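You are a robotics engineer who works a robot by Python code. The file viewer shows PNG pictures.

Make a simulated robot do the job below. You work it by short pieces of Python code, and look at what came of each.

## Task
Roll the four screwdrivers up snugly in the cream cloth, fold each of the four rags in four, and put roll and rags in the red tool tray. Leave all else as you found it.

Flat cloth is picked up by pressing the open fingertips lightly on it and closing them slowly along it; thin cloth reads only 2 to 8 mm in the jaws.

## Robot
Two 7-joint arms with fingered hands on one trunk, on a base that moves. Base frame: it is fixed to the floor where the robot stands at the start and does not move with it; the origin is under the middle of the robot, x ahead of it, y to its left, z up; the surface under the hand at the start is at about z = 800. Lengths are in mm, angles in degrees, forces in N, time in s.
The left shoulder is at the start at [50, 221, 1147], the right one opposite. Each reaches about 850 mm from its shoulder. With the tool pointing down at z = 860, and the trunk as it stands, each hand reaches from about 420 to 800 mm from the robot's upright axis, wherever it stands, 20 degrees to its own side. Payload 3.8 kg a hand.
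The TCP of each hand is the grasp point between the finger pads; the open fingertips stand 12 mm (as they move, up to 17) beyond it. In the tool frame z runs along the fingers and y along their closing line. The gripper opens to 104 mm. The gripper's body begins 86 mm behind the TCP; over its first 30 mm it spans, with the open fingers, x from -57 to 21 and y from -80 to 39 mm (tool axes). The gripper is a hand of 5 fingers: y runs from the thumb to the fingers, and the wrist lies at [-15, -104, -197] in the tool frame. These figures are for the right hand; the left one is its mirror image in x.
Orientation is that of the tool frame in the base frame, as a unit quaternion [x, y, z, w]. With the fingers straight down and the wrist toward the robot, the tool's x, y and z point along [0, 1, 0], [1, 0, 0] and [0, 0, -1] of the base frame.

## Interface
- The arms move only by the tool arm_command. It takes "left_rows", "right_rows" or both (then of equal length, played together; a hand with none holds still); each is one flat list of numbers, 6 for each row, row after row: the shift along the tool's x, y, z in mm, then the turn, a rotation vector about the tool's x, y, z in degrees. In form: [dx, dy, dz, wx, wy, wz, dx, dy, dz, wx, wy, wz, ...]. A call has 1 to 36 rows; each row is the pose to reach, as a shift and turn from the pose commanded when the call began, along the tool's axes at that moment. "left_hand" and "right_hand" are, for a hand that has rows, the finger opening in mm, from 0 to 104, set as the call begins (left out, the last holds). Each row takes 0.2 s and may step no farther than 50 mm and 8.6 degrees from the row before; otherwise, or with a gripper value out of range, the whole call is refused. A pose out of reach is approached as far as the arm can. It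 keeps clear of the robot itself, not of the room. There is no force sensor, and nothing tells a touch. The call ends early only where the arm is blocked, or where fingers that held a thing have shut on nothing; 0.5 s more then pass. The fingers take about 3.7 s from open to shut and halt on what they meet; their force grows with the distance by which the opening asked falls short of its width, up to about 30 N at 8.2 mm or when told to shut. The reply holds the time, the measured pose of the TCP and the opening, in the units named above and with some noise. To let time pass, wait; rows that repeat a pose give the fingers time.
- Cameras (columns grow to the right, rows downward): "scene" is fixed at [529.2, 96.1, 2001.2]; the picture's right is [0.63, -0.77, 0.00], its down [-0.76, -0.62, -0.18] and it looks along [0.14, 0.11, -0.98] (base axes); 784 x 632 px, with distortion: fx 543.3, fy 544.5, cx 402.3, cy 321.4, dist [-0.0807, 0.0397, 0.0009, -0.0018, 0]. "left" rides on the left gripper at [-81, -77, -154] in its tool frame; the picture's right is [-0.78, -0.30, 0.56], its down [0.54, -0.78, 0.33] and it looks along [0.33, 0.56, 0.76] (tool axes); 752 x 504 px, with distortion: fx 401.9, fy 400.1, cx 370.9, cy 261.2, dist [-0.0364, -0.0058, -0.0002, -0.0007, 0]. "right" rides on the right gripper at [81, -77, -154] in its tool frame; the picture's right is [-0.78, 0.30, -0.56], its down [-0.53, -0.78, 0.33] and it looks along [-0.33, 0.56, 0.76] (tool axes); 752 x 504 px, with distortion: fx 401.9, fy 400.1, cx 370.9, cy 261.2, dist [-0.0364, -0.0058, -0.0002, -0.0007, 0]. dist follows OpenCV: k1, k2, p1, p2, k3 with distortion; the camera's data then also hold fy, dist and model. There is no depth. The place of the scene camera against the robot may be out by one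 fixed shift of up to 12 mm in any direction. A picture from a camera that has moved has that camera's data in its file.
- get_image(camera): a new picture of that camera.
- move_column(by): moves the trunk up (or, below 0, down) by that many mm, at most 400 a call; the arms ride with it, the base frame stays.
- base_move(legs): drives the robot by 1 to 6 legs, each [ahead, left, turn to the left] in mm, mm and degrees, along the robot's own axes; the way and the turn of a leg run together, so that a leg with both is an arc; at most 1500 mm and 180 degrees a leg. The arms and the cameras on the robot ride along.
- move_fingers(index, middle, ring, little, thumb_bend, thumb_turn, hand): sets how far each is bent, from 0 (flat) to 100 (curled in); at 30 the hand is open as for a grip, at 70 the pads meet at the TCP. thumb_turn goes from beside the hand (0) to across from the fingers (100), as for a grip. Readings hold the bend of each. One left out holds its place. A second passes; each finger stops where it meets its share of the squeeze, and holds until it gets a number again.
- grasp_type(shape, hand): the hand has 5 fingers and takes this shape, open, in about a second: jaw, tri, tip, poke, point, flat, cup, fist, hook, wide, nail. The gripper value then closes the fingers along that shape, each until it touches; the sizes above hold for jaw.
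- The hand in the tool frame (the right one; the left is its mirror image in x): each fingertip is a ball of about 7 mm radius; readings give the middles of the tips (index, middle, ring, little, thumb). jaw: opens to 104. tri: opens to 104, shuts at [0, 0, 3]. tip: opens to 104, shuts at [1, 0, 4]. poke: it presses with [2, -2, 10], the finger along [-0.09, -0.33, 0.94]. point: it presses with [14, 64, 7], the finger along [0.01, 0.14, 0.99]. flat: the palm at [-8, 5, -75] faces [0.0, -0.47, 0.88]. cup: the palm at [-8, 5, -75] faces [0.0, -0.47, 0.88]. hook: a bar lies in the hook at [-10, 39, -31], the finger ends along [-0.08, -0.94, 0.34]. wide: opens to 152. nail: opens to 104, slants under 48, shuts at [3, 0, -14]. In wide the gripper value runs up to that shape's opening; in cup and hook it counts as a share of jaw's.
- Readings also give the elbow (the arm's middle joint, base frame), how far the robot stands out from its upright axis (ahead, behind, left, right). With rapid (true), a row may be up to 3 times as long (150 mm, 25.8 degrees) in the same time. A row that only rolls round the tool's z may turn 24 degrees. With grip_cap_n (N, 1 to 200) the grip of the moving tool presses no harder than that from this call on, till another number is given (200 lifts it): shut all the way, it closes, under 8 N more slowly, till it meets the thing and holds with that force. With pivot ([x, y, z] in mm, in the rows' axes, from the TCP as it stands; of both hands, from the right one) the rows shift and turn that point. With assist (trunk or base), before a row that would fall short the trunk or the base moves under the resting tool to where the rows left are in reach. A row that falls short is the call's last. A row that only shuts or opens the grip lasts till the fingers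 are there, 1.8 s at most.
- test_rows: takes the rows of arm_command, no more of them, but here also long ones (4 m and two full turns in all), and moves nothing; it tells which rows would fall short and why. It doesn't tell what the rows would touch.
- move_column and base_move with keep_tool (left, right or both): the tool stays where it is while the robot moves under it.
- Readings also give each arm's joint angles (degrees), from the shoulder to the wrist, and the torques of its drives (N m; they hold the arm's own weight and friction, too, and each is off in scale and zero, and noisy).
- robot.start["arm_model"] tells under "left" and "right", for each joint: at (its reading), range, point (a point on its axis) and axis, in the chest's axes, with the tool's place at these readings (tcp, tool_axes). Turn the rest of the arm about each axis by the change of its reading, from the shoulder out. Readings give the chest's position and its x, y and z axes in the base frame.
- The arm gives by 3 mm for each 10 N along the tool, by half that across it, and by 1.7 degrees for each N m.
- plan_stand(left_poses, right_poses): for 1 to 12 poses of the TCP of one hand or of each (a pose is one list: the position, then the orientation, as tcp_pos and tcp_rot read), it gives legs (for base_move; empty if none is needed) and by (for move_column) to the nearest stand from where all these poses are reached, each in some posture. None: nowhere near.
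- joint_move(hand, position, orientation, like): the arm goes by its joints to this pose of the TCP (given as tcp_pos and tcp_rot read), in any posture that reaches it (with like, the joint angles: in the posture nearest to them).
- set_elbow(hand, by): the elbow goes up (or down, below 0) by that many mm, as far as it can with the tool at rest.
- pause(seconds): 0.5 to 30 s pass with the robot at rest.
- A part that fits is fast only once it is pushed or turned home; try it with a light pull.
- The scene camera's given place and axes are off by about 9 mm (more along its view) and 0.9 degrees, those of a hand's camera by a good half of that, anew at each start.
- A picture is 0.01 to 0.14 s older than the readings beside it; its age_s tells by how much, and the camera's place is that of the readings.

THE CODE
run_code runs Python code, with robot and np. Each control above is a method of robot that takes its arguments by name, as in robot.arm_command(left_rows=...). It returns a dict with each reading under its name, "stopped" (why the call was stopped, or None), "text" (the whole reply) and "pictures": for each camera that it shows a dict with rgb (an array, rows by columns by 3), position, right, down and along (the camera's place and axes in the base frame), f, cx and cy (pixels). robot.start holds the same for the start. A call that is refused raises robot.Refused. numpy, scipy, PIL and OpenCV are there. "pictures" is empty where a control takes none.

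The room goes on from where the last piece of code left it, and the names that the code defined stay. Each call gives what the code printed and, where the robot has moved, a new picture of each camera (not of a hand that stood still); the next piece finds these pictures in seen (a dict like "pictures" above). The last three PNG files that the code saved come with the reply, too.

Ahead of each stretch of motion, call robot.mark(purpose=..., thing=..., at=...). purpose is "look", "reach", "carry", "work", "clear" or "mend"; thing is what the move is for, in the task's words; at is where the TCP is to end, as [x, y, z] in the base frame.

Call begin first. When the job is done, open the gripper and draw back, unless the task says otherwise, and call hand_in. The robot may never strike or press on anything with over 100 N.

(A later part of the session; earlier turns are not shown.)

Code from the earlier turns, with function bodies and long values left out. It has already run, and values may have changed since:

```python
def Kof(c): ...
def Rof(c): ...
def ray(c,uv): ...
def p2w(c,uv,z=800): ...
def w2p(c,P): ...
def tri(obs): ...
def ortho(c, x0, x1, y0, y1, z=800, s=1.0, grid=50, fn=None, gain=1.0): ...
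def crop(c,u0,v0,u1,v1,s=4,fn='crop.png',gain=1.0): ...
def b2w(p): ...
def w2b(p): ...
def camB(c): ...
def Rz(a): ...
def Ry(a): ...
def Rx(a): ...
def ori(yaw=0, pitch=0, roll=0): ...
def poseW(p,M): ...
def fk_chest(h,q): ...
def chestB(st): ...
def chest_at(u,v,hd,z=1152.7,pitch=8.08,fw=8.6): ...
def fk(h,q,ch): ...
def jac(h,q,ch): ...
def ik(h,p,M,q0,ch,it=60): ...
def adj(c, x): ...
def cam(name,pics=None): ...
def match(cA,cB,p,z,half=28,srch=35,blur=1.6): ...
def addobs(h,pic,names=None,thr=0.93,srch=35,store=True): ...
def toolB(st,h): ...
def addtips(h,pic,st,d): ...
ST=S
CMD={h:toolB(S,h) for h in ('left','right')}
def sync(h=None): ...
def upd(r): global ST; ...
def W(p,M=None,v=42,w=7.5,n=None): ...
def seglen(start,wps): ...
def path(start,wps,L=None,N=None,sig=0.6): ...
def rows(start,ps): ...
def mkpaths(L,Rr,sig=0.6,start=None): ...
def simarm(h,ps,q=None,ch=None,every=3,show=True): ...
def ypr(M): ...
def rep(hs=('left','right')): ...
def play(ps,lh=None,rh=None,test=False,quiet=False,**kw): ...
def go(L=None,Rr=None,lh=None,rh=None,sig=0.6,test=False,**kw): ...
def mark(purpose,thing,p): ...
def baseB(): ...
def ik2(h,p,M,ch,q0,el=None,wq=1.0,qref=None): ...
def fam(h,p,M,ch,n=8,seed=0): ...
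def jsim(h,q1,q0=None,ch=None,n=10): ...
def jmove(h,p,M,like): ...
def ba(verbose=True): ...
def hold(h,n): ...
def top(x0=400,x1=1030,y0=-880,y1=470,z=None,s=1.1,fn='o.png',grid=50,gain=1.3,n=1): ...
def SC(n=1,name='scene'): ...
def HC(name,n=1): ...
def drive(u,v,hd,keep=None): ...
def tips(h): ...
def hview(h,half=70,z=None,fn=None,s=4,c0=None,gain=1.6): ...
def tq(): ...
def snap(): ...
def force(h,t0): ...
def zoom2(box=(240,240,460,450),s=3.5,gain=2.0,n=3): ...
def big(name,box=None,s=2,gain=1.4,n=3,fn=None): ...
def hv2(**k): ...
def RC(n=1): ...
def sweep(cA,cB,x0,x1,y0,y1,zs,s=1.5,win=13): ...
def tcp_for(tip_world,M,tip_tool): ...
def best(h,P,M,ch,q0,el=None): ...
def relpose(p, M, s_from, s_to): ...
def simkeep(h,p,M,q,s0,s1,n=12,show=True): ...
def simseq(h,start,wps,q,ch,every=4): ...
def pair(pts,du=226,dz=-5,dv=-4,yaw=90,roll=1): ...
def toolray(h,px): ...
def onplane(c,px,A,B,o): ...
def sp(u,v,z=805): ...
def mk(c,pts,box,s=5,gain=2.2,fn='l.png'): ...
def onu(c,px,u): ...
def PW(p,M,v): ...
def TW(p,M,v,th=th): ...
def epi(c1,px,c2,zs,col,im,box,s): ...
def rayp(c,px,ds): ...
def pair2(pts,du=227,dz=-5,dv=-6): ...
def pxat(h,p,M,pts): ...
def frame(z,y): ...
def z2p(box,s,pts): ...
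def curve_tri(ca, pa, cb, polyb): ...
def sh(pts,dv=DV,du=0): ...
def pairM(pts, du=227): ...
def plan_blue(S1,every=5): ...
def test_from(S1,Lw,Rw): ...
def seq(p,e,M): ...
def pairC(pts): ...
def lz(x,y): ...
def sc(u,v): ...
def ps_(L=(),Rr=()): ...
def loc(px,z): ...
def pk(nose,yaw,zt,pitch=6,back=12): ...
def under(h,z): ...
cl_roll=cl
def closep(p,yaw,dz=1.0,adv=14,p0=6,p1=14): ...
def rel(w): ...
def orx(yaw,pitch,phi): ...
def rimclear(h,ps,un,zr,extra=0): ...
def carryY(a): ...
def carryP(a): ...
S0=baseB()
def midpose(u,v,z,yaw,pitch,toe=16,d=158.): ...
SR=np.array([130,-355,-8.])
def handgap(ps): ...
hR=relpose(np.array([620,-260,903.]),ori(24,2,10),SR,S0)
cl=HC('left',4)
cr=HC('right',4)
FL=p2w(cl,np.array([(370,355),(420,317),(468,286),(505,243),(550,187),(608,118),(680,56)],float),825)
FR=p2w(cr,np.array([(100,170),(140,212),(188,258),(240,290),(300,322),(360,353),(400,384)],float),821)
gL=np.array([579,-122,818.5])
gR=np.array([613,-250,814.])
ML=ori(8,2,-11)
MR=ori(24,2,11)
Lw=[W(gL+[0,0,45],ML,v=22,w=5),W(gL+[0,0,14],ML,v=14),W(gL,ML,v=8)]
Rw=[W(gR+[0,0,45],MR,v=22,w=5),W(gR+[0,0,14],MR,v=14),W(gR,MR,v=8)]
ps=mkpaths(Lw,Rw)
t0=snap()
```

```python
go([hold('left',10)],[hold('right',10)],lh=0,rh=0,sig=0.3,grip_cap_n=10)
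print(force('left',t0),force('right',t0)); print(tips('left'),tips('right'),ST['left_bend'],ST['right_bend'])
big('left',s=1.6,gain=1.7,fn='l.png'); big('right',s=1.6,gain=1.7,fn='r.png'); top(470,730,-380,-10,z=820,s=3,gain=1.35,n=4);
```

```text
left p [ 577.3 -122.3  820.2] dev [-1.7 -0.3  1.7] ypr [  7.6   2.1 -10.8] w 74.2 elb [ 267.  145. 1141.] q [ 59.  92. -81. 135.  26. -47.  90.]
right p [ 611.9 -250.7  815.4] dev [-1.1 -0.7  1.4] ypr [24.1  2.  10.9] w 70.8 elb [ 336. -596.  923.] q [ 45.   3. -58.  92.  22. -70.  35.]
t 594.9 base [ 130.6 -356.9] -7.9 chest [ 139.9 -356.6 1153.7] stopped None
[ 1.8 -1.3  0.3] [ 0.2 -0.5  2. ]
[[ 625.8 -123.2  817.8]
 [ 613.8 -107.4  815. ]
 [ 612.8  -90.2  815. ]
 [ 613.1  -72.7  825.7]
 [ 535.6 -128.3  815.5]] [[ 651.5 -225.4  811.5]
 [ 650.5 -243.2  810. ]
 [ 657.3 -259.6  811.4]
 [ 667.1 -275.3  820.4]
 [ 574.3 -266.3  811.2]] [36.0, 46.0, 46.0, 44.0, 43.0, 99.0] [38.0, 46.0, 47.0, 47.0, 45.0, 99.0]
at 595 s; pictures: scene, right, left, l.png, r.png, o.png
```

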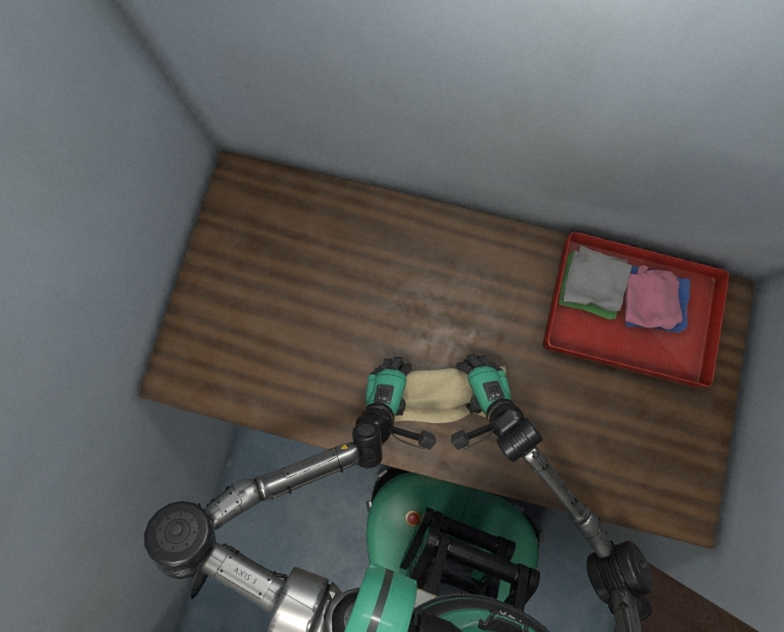

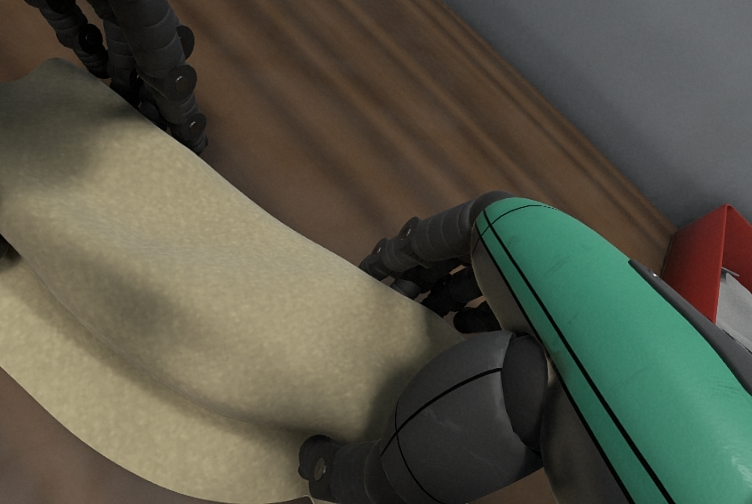

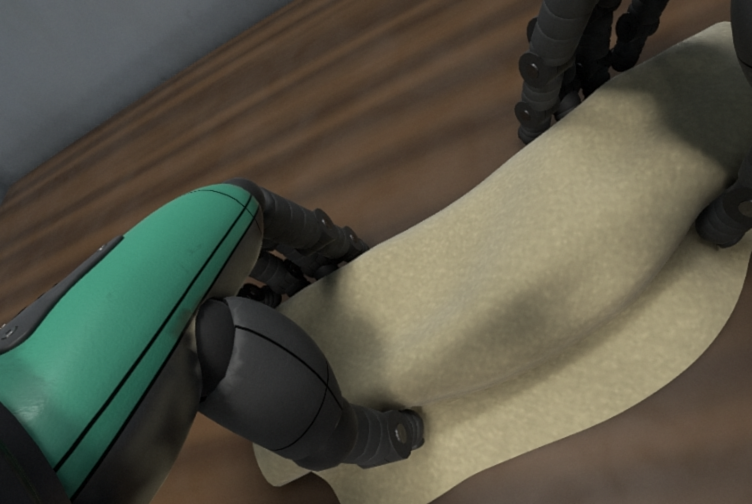

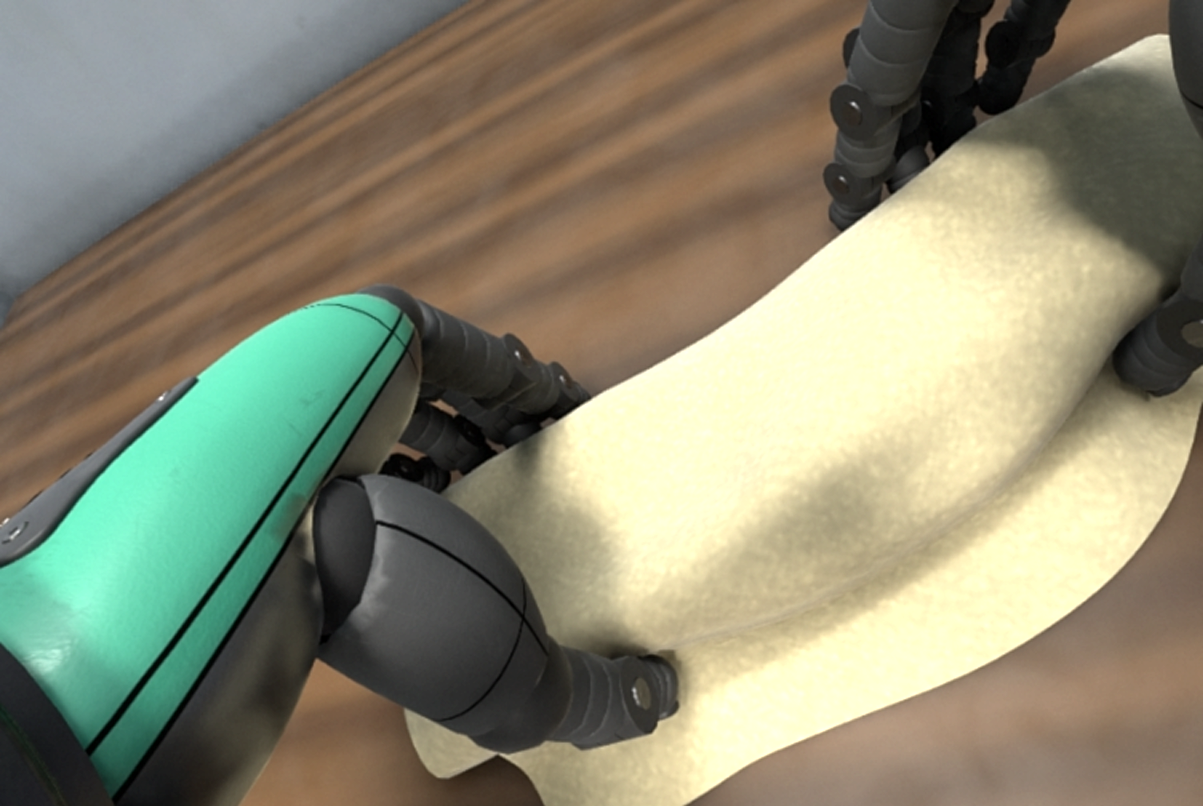

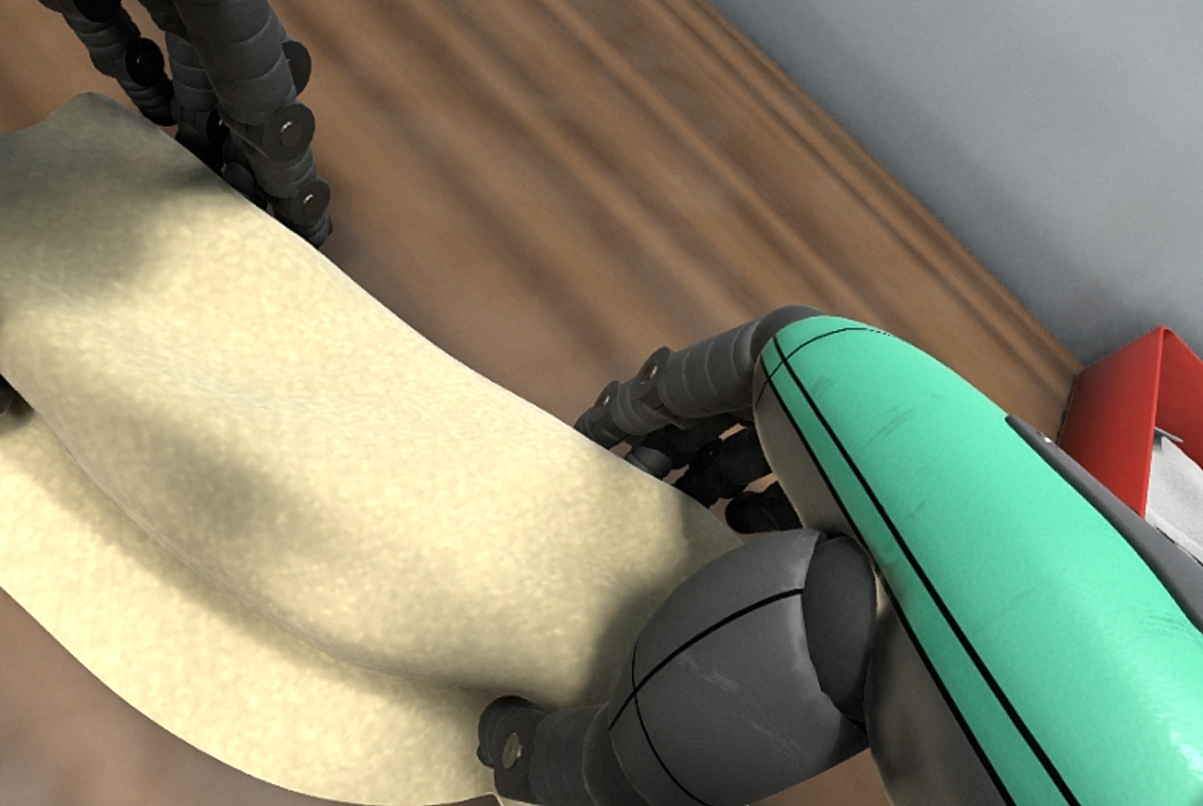

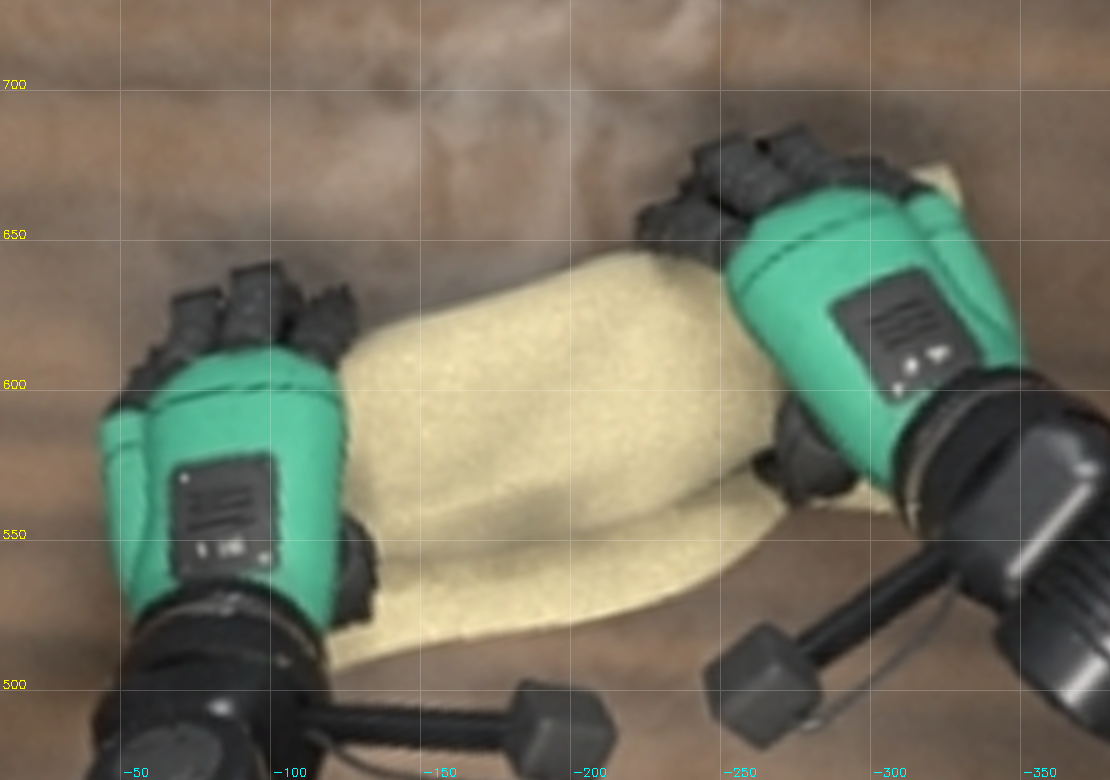

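```python
G0={h:CMD[h] for h in CMD}; c0=(G0['left'][0]+G0['right'][0])/2; Y0=15.0
def RP(u,v,z,yaw,pitch,h):
    Q=Rz(yaw)@Ry(-pitch)@Rz(-Y0); return np.array([u,v,z],float)+Q@(G0[h][0]-c0),Q@G0[h][1]
def both(pts): return [[W(*RP(*s[:5],h),n=s[5]) for s in pts] for h in ('left','right')]
print(c0)
Lw,Rw=both([(c0[0],c0[1],c0[2]+12,15,0,2),(c0[0]+4,c0[1]-2,c0[2]+70,15,0,4)])
mark('carry','roll',Rw[-1]['p'])
go(Lw,Rw)
print(force('left',t0),force('right',t0)); print(tips('left'),tips('right'),ST['left_bend'],ST['right_bend'])
big('left',s=1.6,gain=1.7,fn='l.png'); big('right',s=1.6,gain=1.7,fn='r.png'); top(470,730,-380,-10,z=885,s=3,gain=1.35,n=4);
```

```text
[ 596.  -186.   816.2]
STOPPED time_s: 596.7
left_tcp_pos: [579.8, 135.8, 880.4]
left_tcp_rot: [0.474, 0.875, -0.029, 0.092]
left_gripper_width: 72.5
left_shape: jaw
left_bend: [37.0, 46.0, 46.0, 44.0, 44.0, 99.0]
left_fingertips: [[-5.8, 46.8, 6.4], [11.5, 38.4, 5.0], [27.9, 39.3, 1.4], [42.9, 42.3, -12.2], [-0.6, -40.7, 3.3]]
left_joint angles: [63.4, 96.2, -74.0, 139.5, 40.5, -52.3, 82.2]
left_joint torques: [6.63, 6.26, 10.15, 0.78, -0.64, 0.4, -0.13]
left_elbow: [166.2, 241.1, 1157.2]
right_tcp_pos: [664.3, 34.4, 876.8]
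right_tcp_rot: [0.345, 0.933, 0.049, -0.084]
right_gripper_width: 43.0
right_shape: jaw
right_bend: [42.0, 60.0, 53.0, 52.0, 58.0, 100.0]
right_fingertips: [[5.7, 43.6, 4.8], [-10.6, 20.5, 3.5], [-26.4, 30.4, -0.4], [-44.0, 33.9, -12.0], [-0.3, -23.4, 3.5]]
right_joint angles: [49.0, 0.9, -54.4, 95.8, 24.5, -78.2, 34.9]
right_joint torques: [11.6, -5.73, 3.94, 5.41, -0.46, 0.68, 0.08]
right_elbow: [572.0, -383.1, 939.0]
left joints allow a turn about the tool's z of: [30.0, -100.0]
right joints allow a turn about the tool's z of: [60.0, -110.0]
trunk travel left (down, up): [-226.0, 230.0]
robot x, y, heading: [270.1, -267.3, 17.3]
stands out: [540.0, 360.0, 580.0, 340.0]
chest position: [279.0, -262.5, 1153.8]
chest axes: [[0.9455, 0.2943, -0.1396], [-0.2973, 0.9548, -0.0002], [0.1332, 0.0417, 0.9902]]
stopped in row 7 (right hand): the held thing left the tool; the commanded pose is now the measured one
left p [ 582.4 -124.   880.4] dev [0. 0. 0.] ypr [  8.1   2.1 -10.9] w 72.5 elb [ 253.  147. 1157.] q [ 63.  96. -74. 140.  40. -52.  82.]
right p [ 615.7 -251.7  876.8] dev [0. 0. 0.] ypr [24.   1.9 11. ] w 43.0 elb [ 354. -590.  939.] q [ 49.   1. -54.  96.  24. -78.  35.]
t 596.7 base [ 130.6 -356.9] -7.9 chest [ 140.7 -356.3 1153.8] stopped stopped in row 7 (right hand): the held thing left the tool; the commanded pose is now the measured one
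Traceback (most recent call last):
  File "code317", line 8, in <module>
    go(Lw,Rw)
    ~~^^^^^^^
  File "code8", line 82, in go
    return play(ps,lh,rh,test,**kw)
  File "code8", line 74, in play
    rep(); raise RuntimeError('stopped')
           ^^^^^^^^^^^^^^^^^^^^^^^^^^^^^
RuntimeError: stopped
at 597 s; pictures: scene, right, left
```

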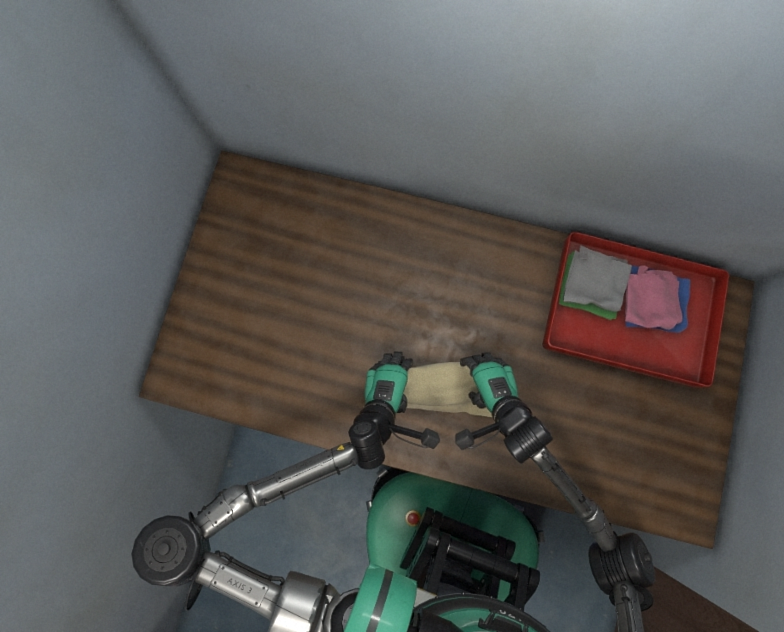

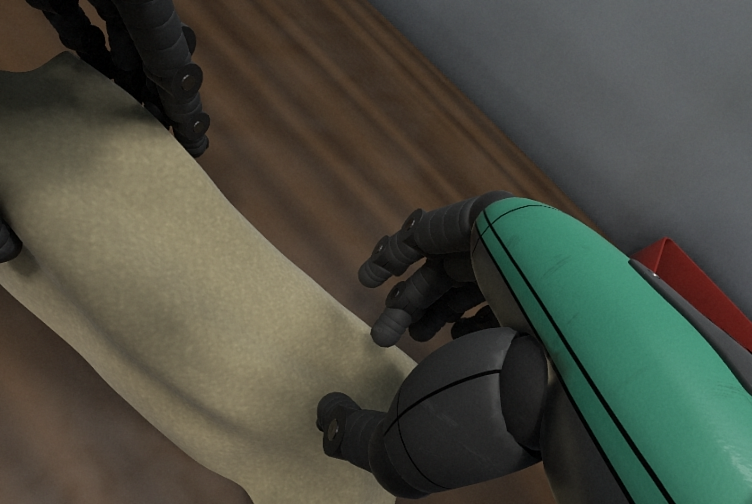

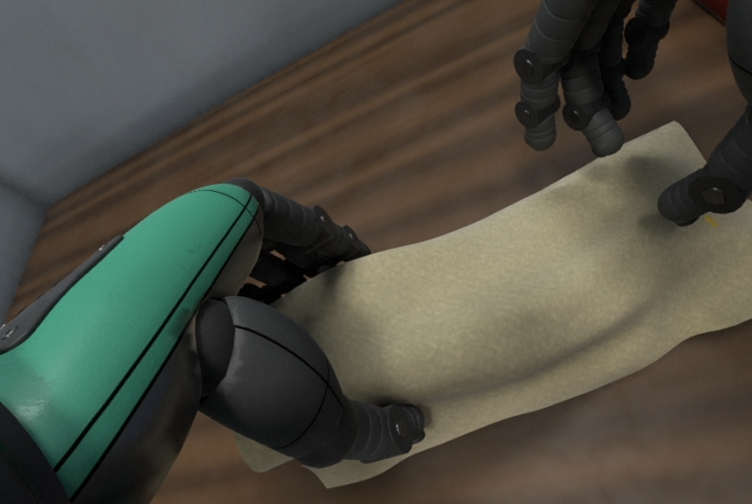

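```python
cl=HC('left',4); cr=HC('right',4); cs=HC('scene',6)
mk(cl,[],(200,60,752,504),s=2.3,gain=1.7,fn='l.png'); mk(cr,[],(0,30,520,504),s=2.2,gain=1.7,fn='r.png'); ortho(cs,470,730,-380,-10,z=840,s=3,gain=1.35,fn='o.png')
print(tri([(cl,np.array((712,221.))),(cl_roll,np.array((712,221.)))]) if 0 else '')
for z in (830,840,850,860): print(z,p2w(cl,np.array([(712,221),(675,122)],float),z).round().tolist())
print(force('left',t0),force('right',t0))
```

```text
830 [[604.0, -292.0, 830.0], [669.0, -310.0, 830.0]]
840 [[599.0, -287.0, 840.0], [661.0, -304.0, 840.0]]
850 [[595.0, -282.0, 850.0], [654.0, -298.0, 850.0]]
860 [[590.0, -277.0, 860.0], [646.0, -292.0, 860.0]]
[ 1.2 -0.6 -3.6] [ 0.1  0.3 -0.2]
at 598 s; pictures: l.png, r.png, o.png
```

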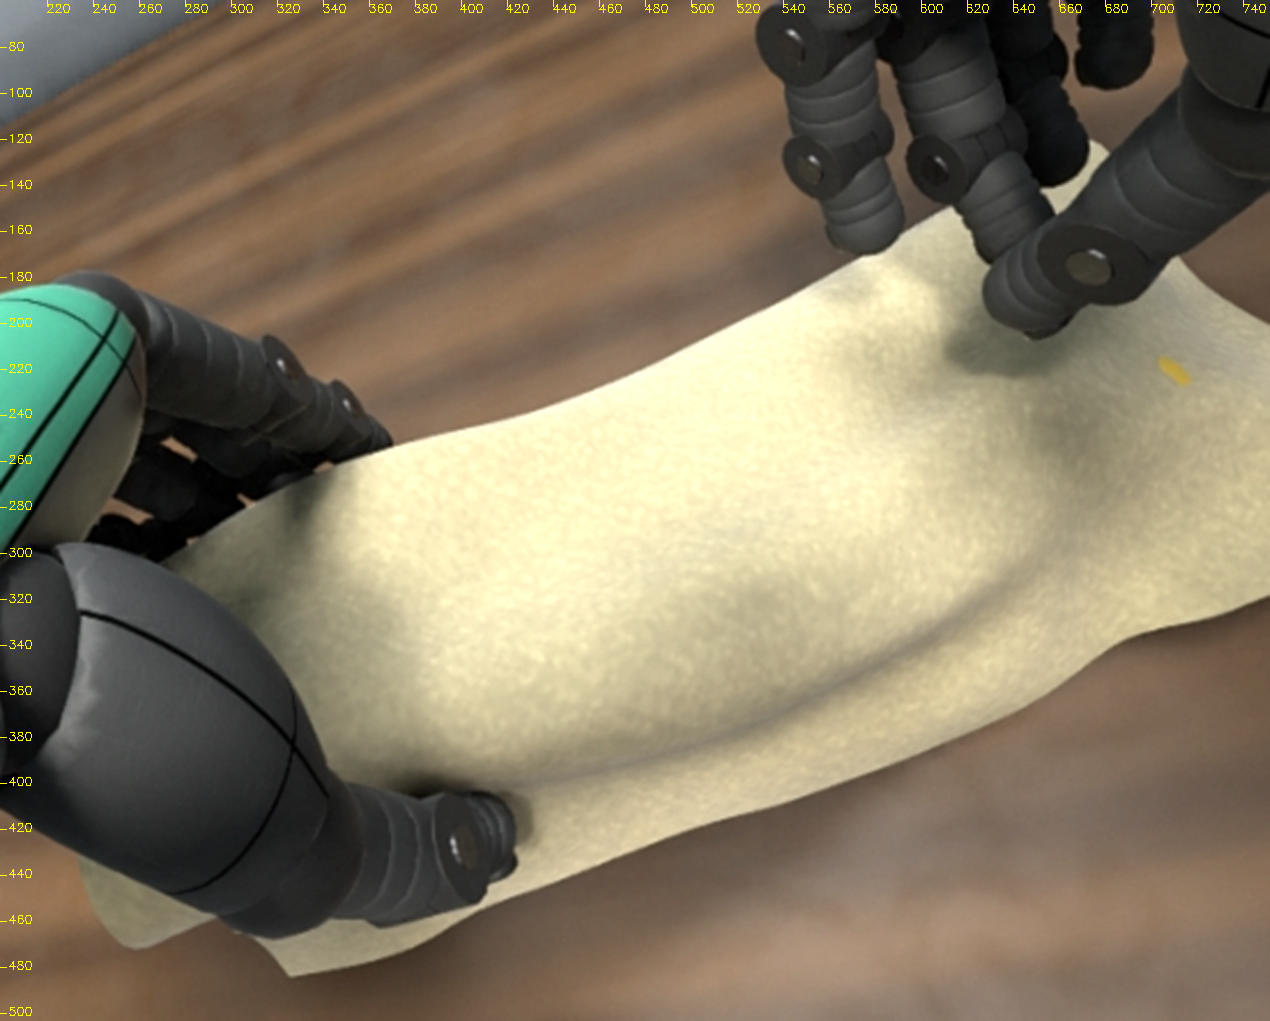

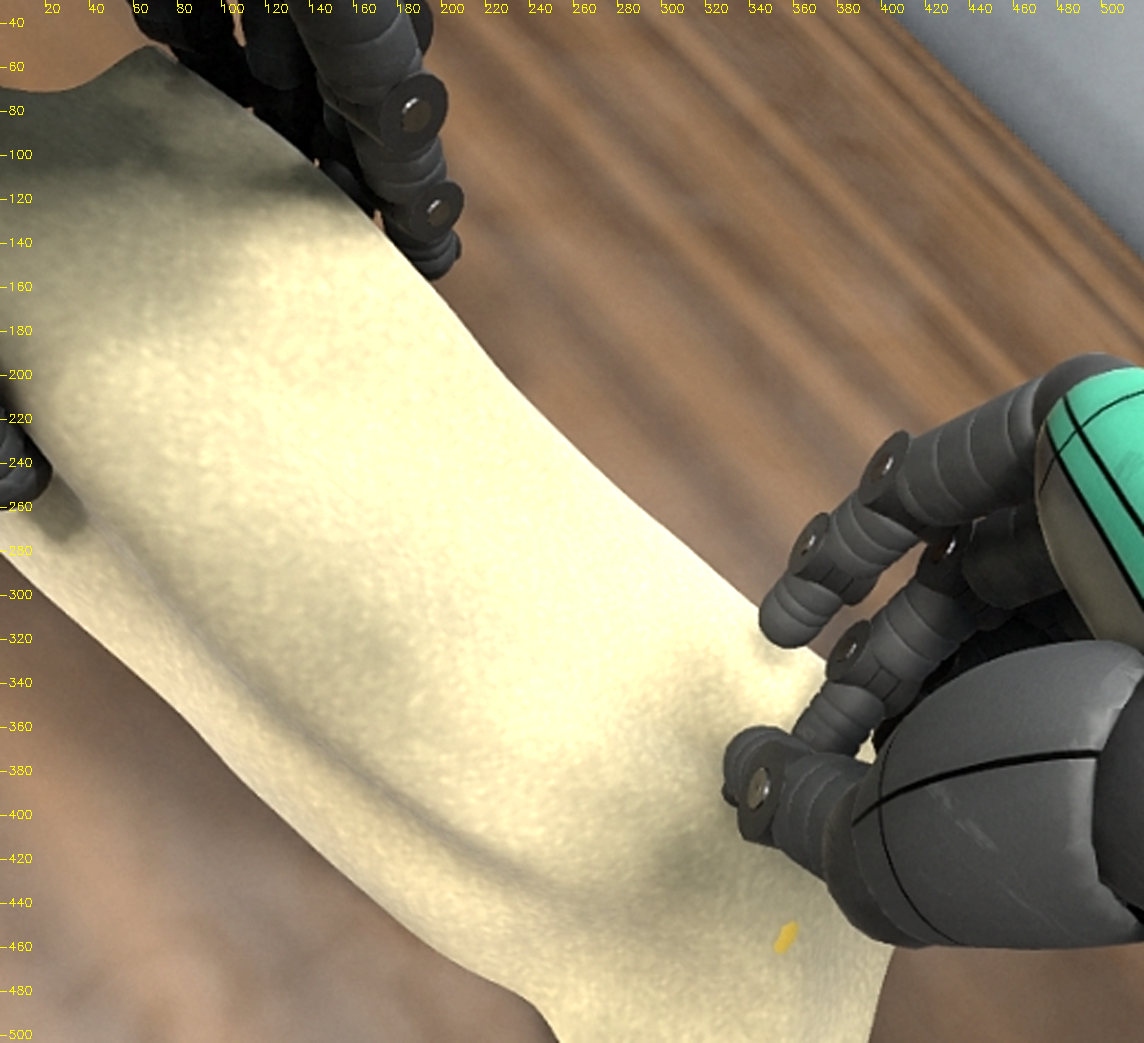

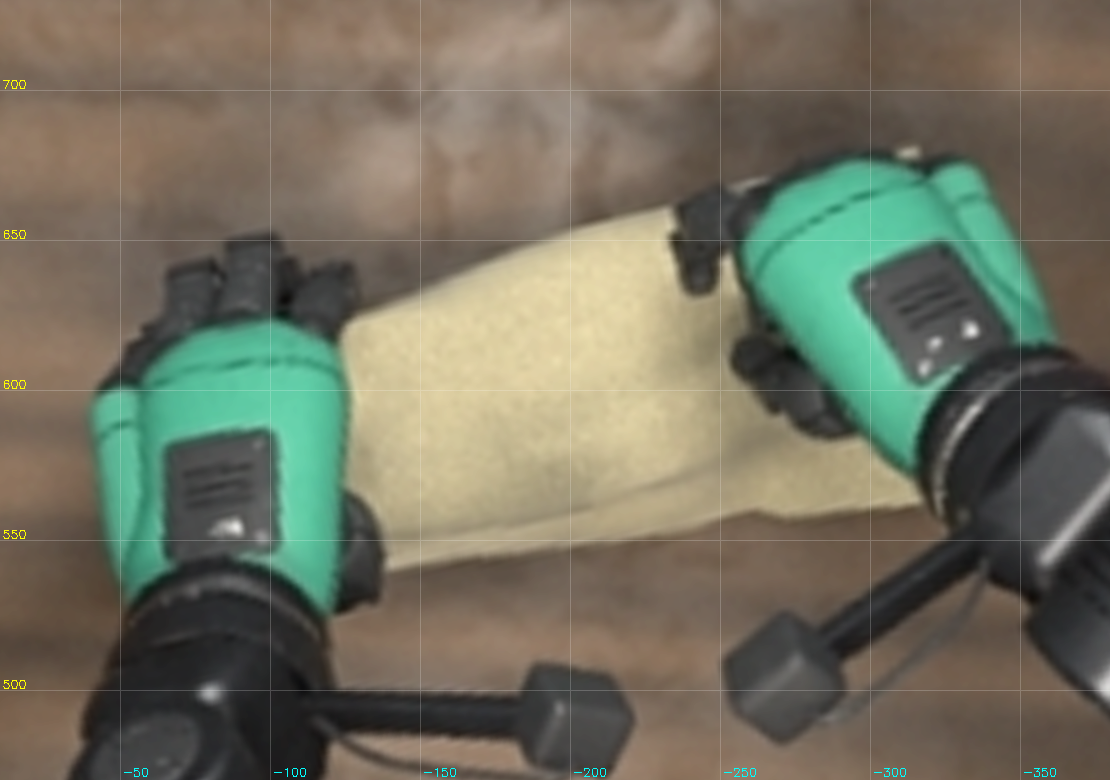

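```python
pl=CMD['left'][0]
mark('mend','roll',gR)
Lw=[W(gL+[1,0,26],ML,n=12),W(gL+[1,0,26],ML,n=2)]; Rw=[W(gR+[1,0,60],MR,n=12),W(gR+[1,0,48],MR,n=2)]
go(Lw,Rw,rh=104,grip_cap_n=16)
print(tips('left'),tips('right'),ST['left_bend'],ST['right_bend'])
cl=HC('left',4); cr=HC('right',4); cs=HC('scene',6)
mk(cl,[],(200,0,752,504),s=2.1,gain=1.7,fn='l.png'); ortho(cr,470,730,-380,-10,z=826,s=3,fn='r.png',gain=1.5); ortho(cs,470,730,-380,-10,z=825,s=3,gain=1.35,fn='o.png');
```

```text
left p [ 579.7 -122.   844.8] dev [-0.3 -0.   0.3] ypr [  8.    2.  -10.9] w 70.2 elb [ 260.  146. 1149.] q [ 60.  94. -78. 137.  32. -49.  87.]
right p [ 613.5 -250.3  861.5] dev [-0.5 -0.3 -0.5] ypr [24.   1.9 11. ] w 101.0 elb [ 350. -591.  934.] q [ 48.   1. -55.  95.  24. -76.  35.]
t 601.6 base [ 130.6 -356.9] -7.9 chest [ 140.7 -356.3 1153.7] stopped None
[[ 623.5 -121.9  841.5]
 [ 617.7 -106.3  839. ]
 [ 612.9  -90.   840.4]
 [ 610.6  -73.2  849.1]
 [ 542.5 -128.8  840.7]] [[ 664.1 -221.   861.9]
 [ 671.2 -235.7  856.9]
 [ 679.  -250.9  858.5]
 [ 683.6 -269.5  873.2]
 [ 558.7 -275.   857.1]] [41.0, 44.0, 47.0, 48.0, 46.0, 99.0] [31.0, 30.0, 30.0, 30.0, 30.0, 97.0]
at 602 s; pictures: scene, right, left, l.png, r.png, o.png
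```

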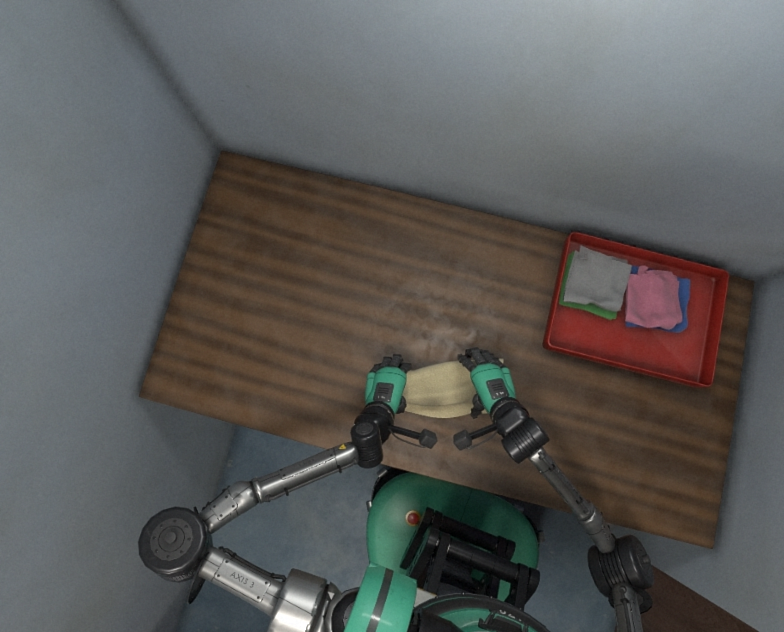

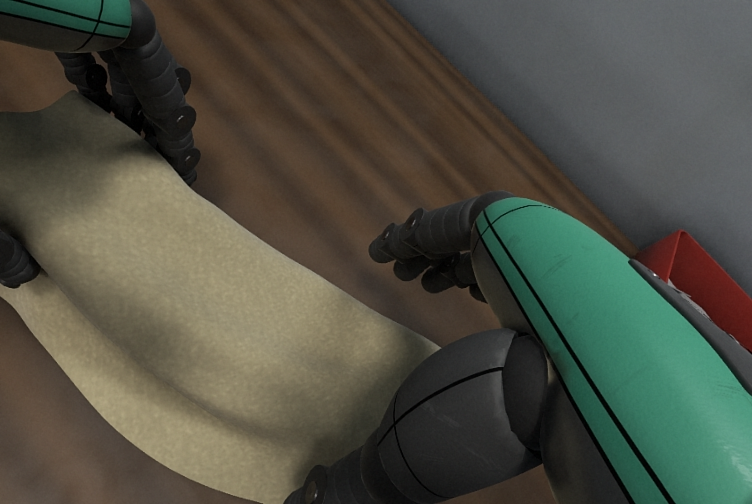

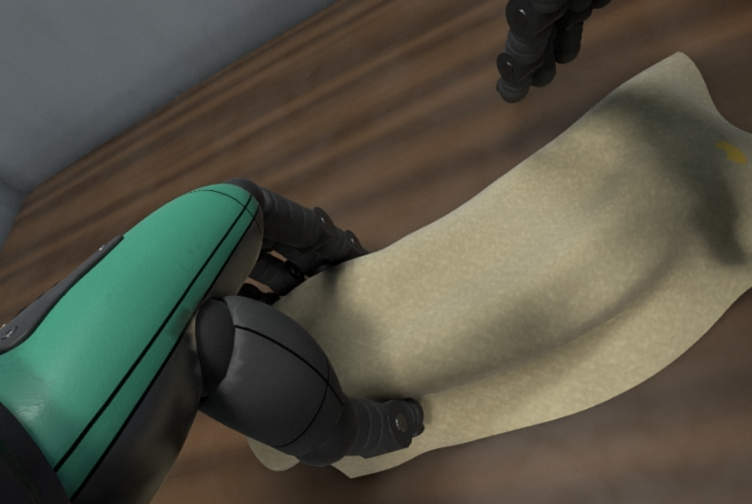

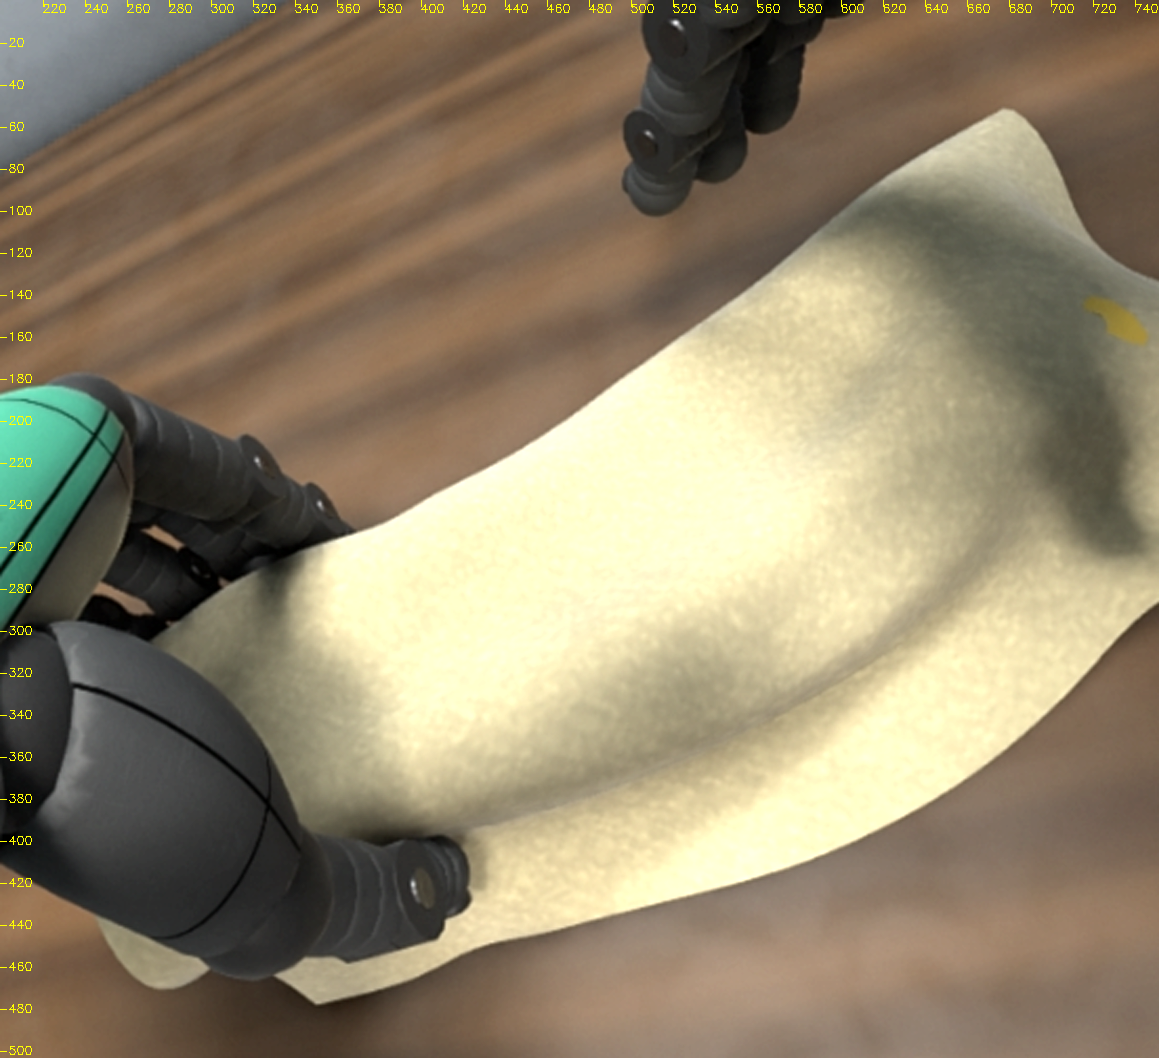

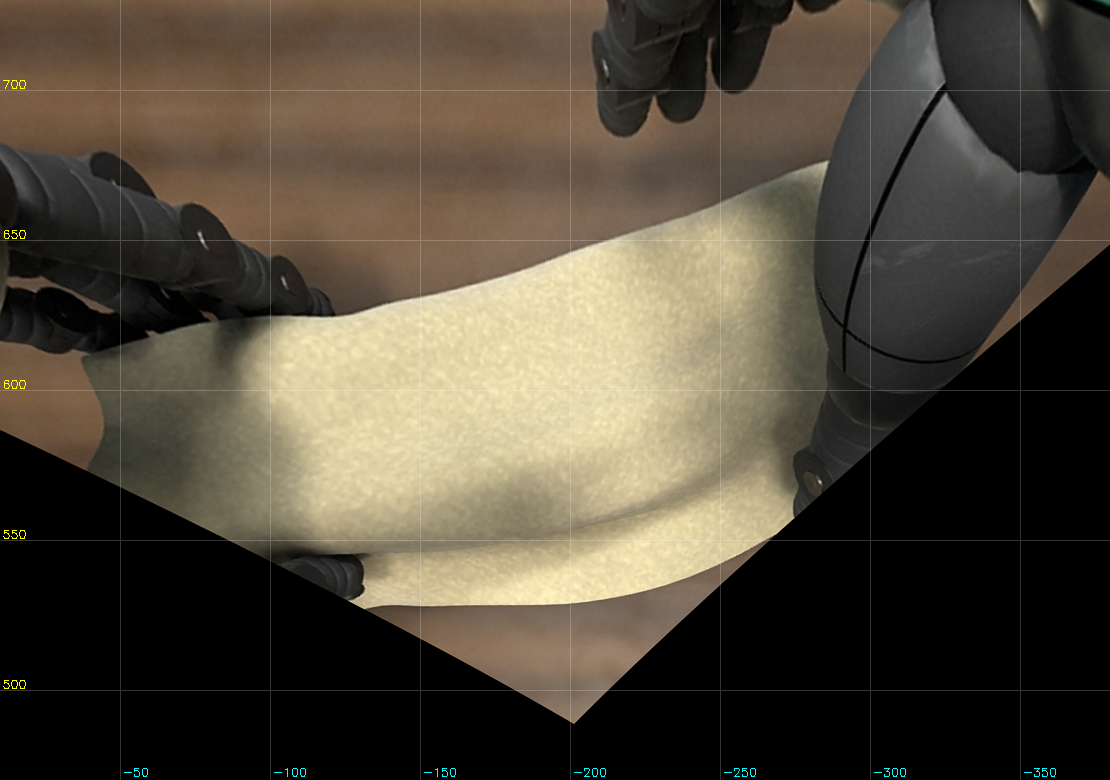

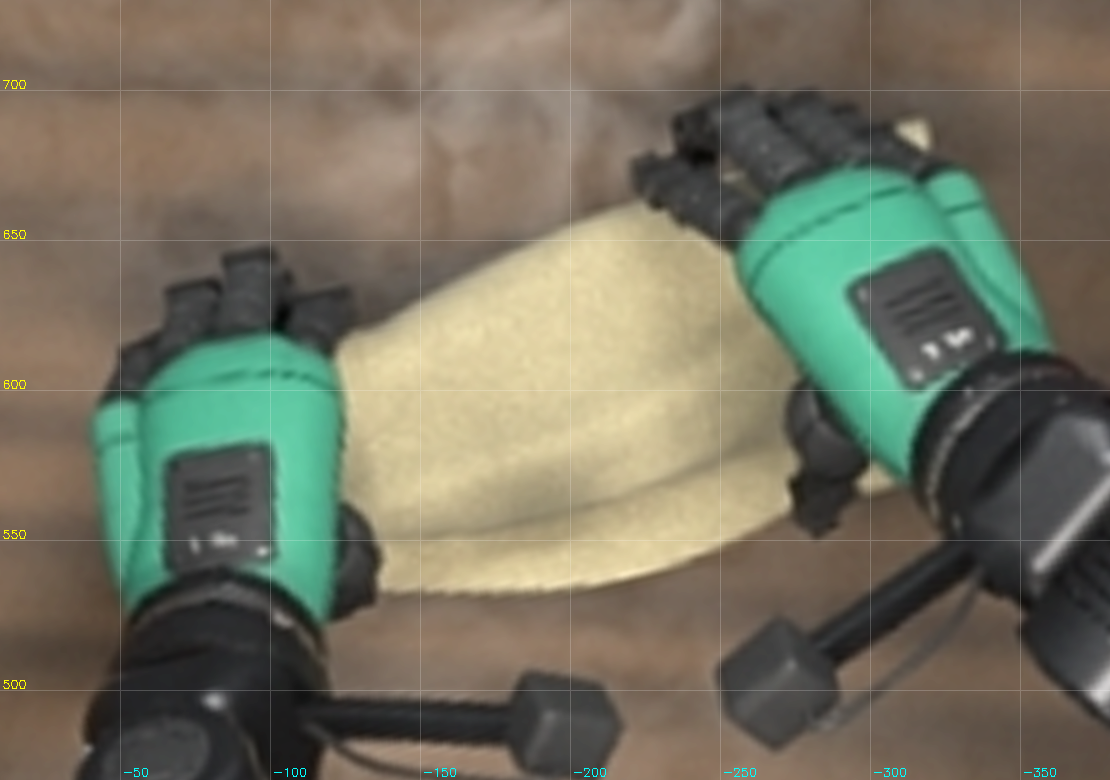

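```python
gR=np.array([619,-249,808.5]); MR=ori(25,2,11)
Rw=[W(gR+[0,0,35],MR,v=16),W(gR+[0,0,10],MR,v=13),W(gR,MR,v=7)]
ps=mkpaths(None,Rw); print(handgap(ps)); t1=snap()
mark('mend','roll',gR)
play(ps); print(force('right',t1),tips('right'))
```

```text
[18. 18. 20. 23. 26. 28.]
right p [ 619.3 -248.3  808.6] dev [0.3 0.7 0.1] ypr [24.8  1.9 10.9] w 101.0 elb [ 338. -591.  923.] q [ 44.   2. -57.  90.  22. -68.  33.]
t 603.1 base [ 130.6 -356.9] -7.9 chest [ 140.7 -356.2 1153.7] stopped None
[ 0.2 -0.4  0.1] [[ 669.5 -218.3  809. ]
 [ 676.8 -232.9  804. ]
 [ 684.8 -248.   805.6]
 [ 689.7 -266.5  820.3]
 [ 564.9 -273.8  804.2]]
at 603 s; pictures: scene, right
```

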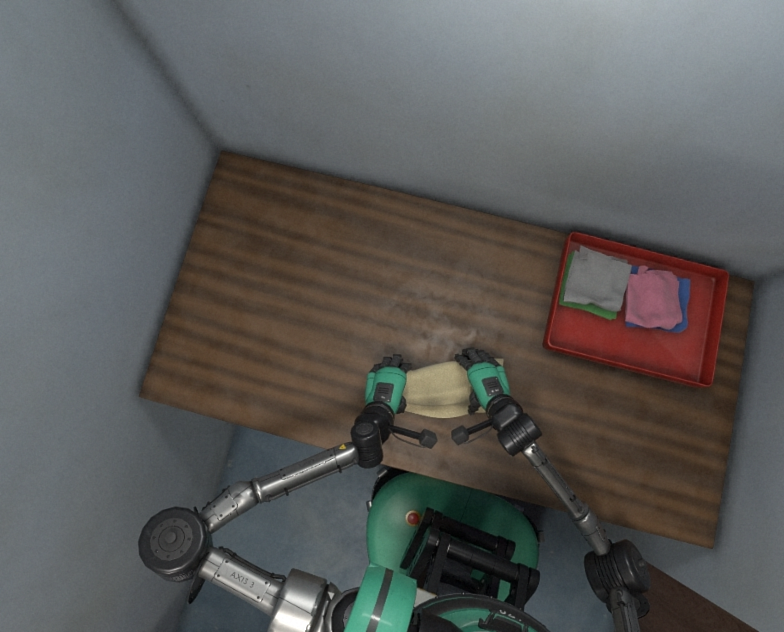

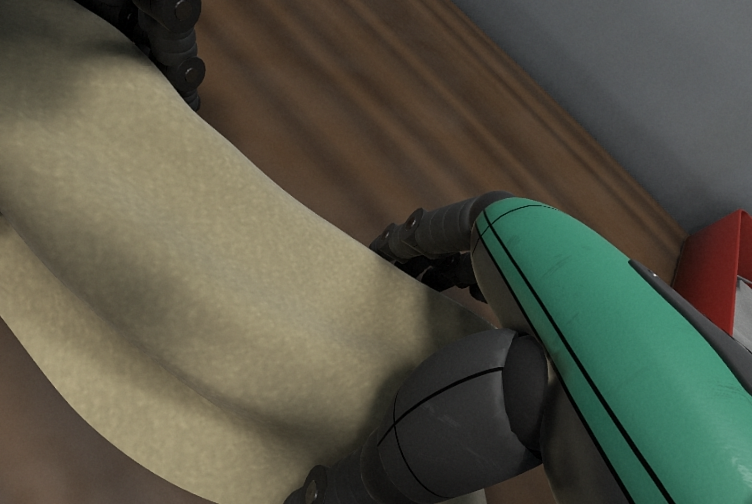

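```python
go(None,[W(gR+[0,0,0.8],MR,n=1),W(gR+[0,0,0.8],MR,n=2)],rh=0,sig=0.3,grip_cap_n=16)
print(force('right',t1),tips('right'),ST['right_bend'],tips('left'),ST['left_gripper_width'])
big('left',s=1.6,gain=1.7,fn='l.png'); big('right',s=1.6,gain=1.7,fn='r.png')
```

```text
right p [ 618.3 -248.5  808.6] dev [-0.7  0.5 -0.7] ypr [25.2  1.7 11.1] w 56.5 elb [ 337. -592.  923.] q [ 45.   2. -57.  90.  22. -68.  32.]
t 606.0 base [ 130.6 -356.9] -7.9 chest [ 140.7 -356.4 1153.8] stopped None
[-1.5 -0.3 -1.7] [[ 650.6 -226.1  807.8]
 [ 653.5 -243.4  802.9]
 [ 657.8 -259.4  803.8]
 [ 668.3 -273.4  814.7]
 [ 585.2 -264.9  804.6]] [46.0, 50.0, 52.0, 51.0, 49.0, 100.0] [[ 605.6 -124.3  845.6]
 [ 591.8 -110.2  842.3]
 [ 597.2  -91.8  842.9]
 [ 610.5  -72.8  851.3]
 [ 575.8 -124.1  849.2]] 26.5
at 607 s; pictures: scene, right, left, l.png, r.png
```

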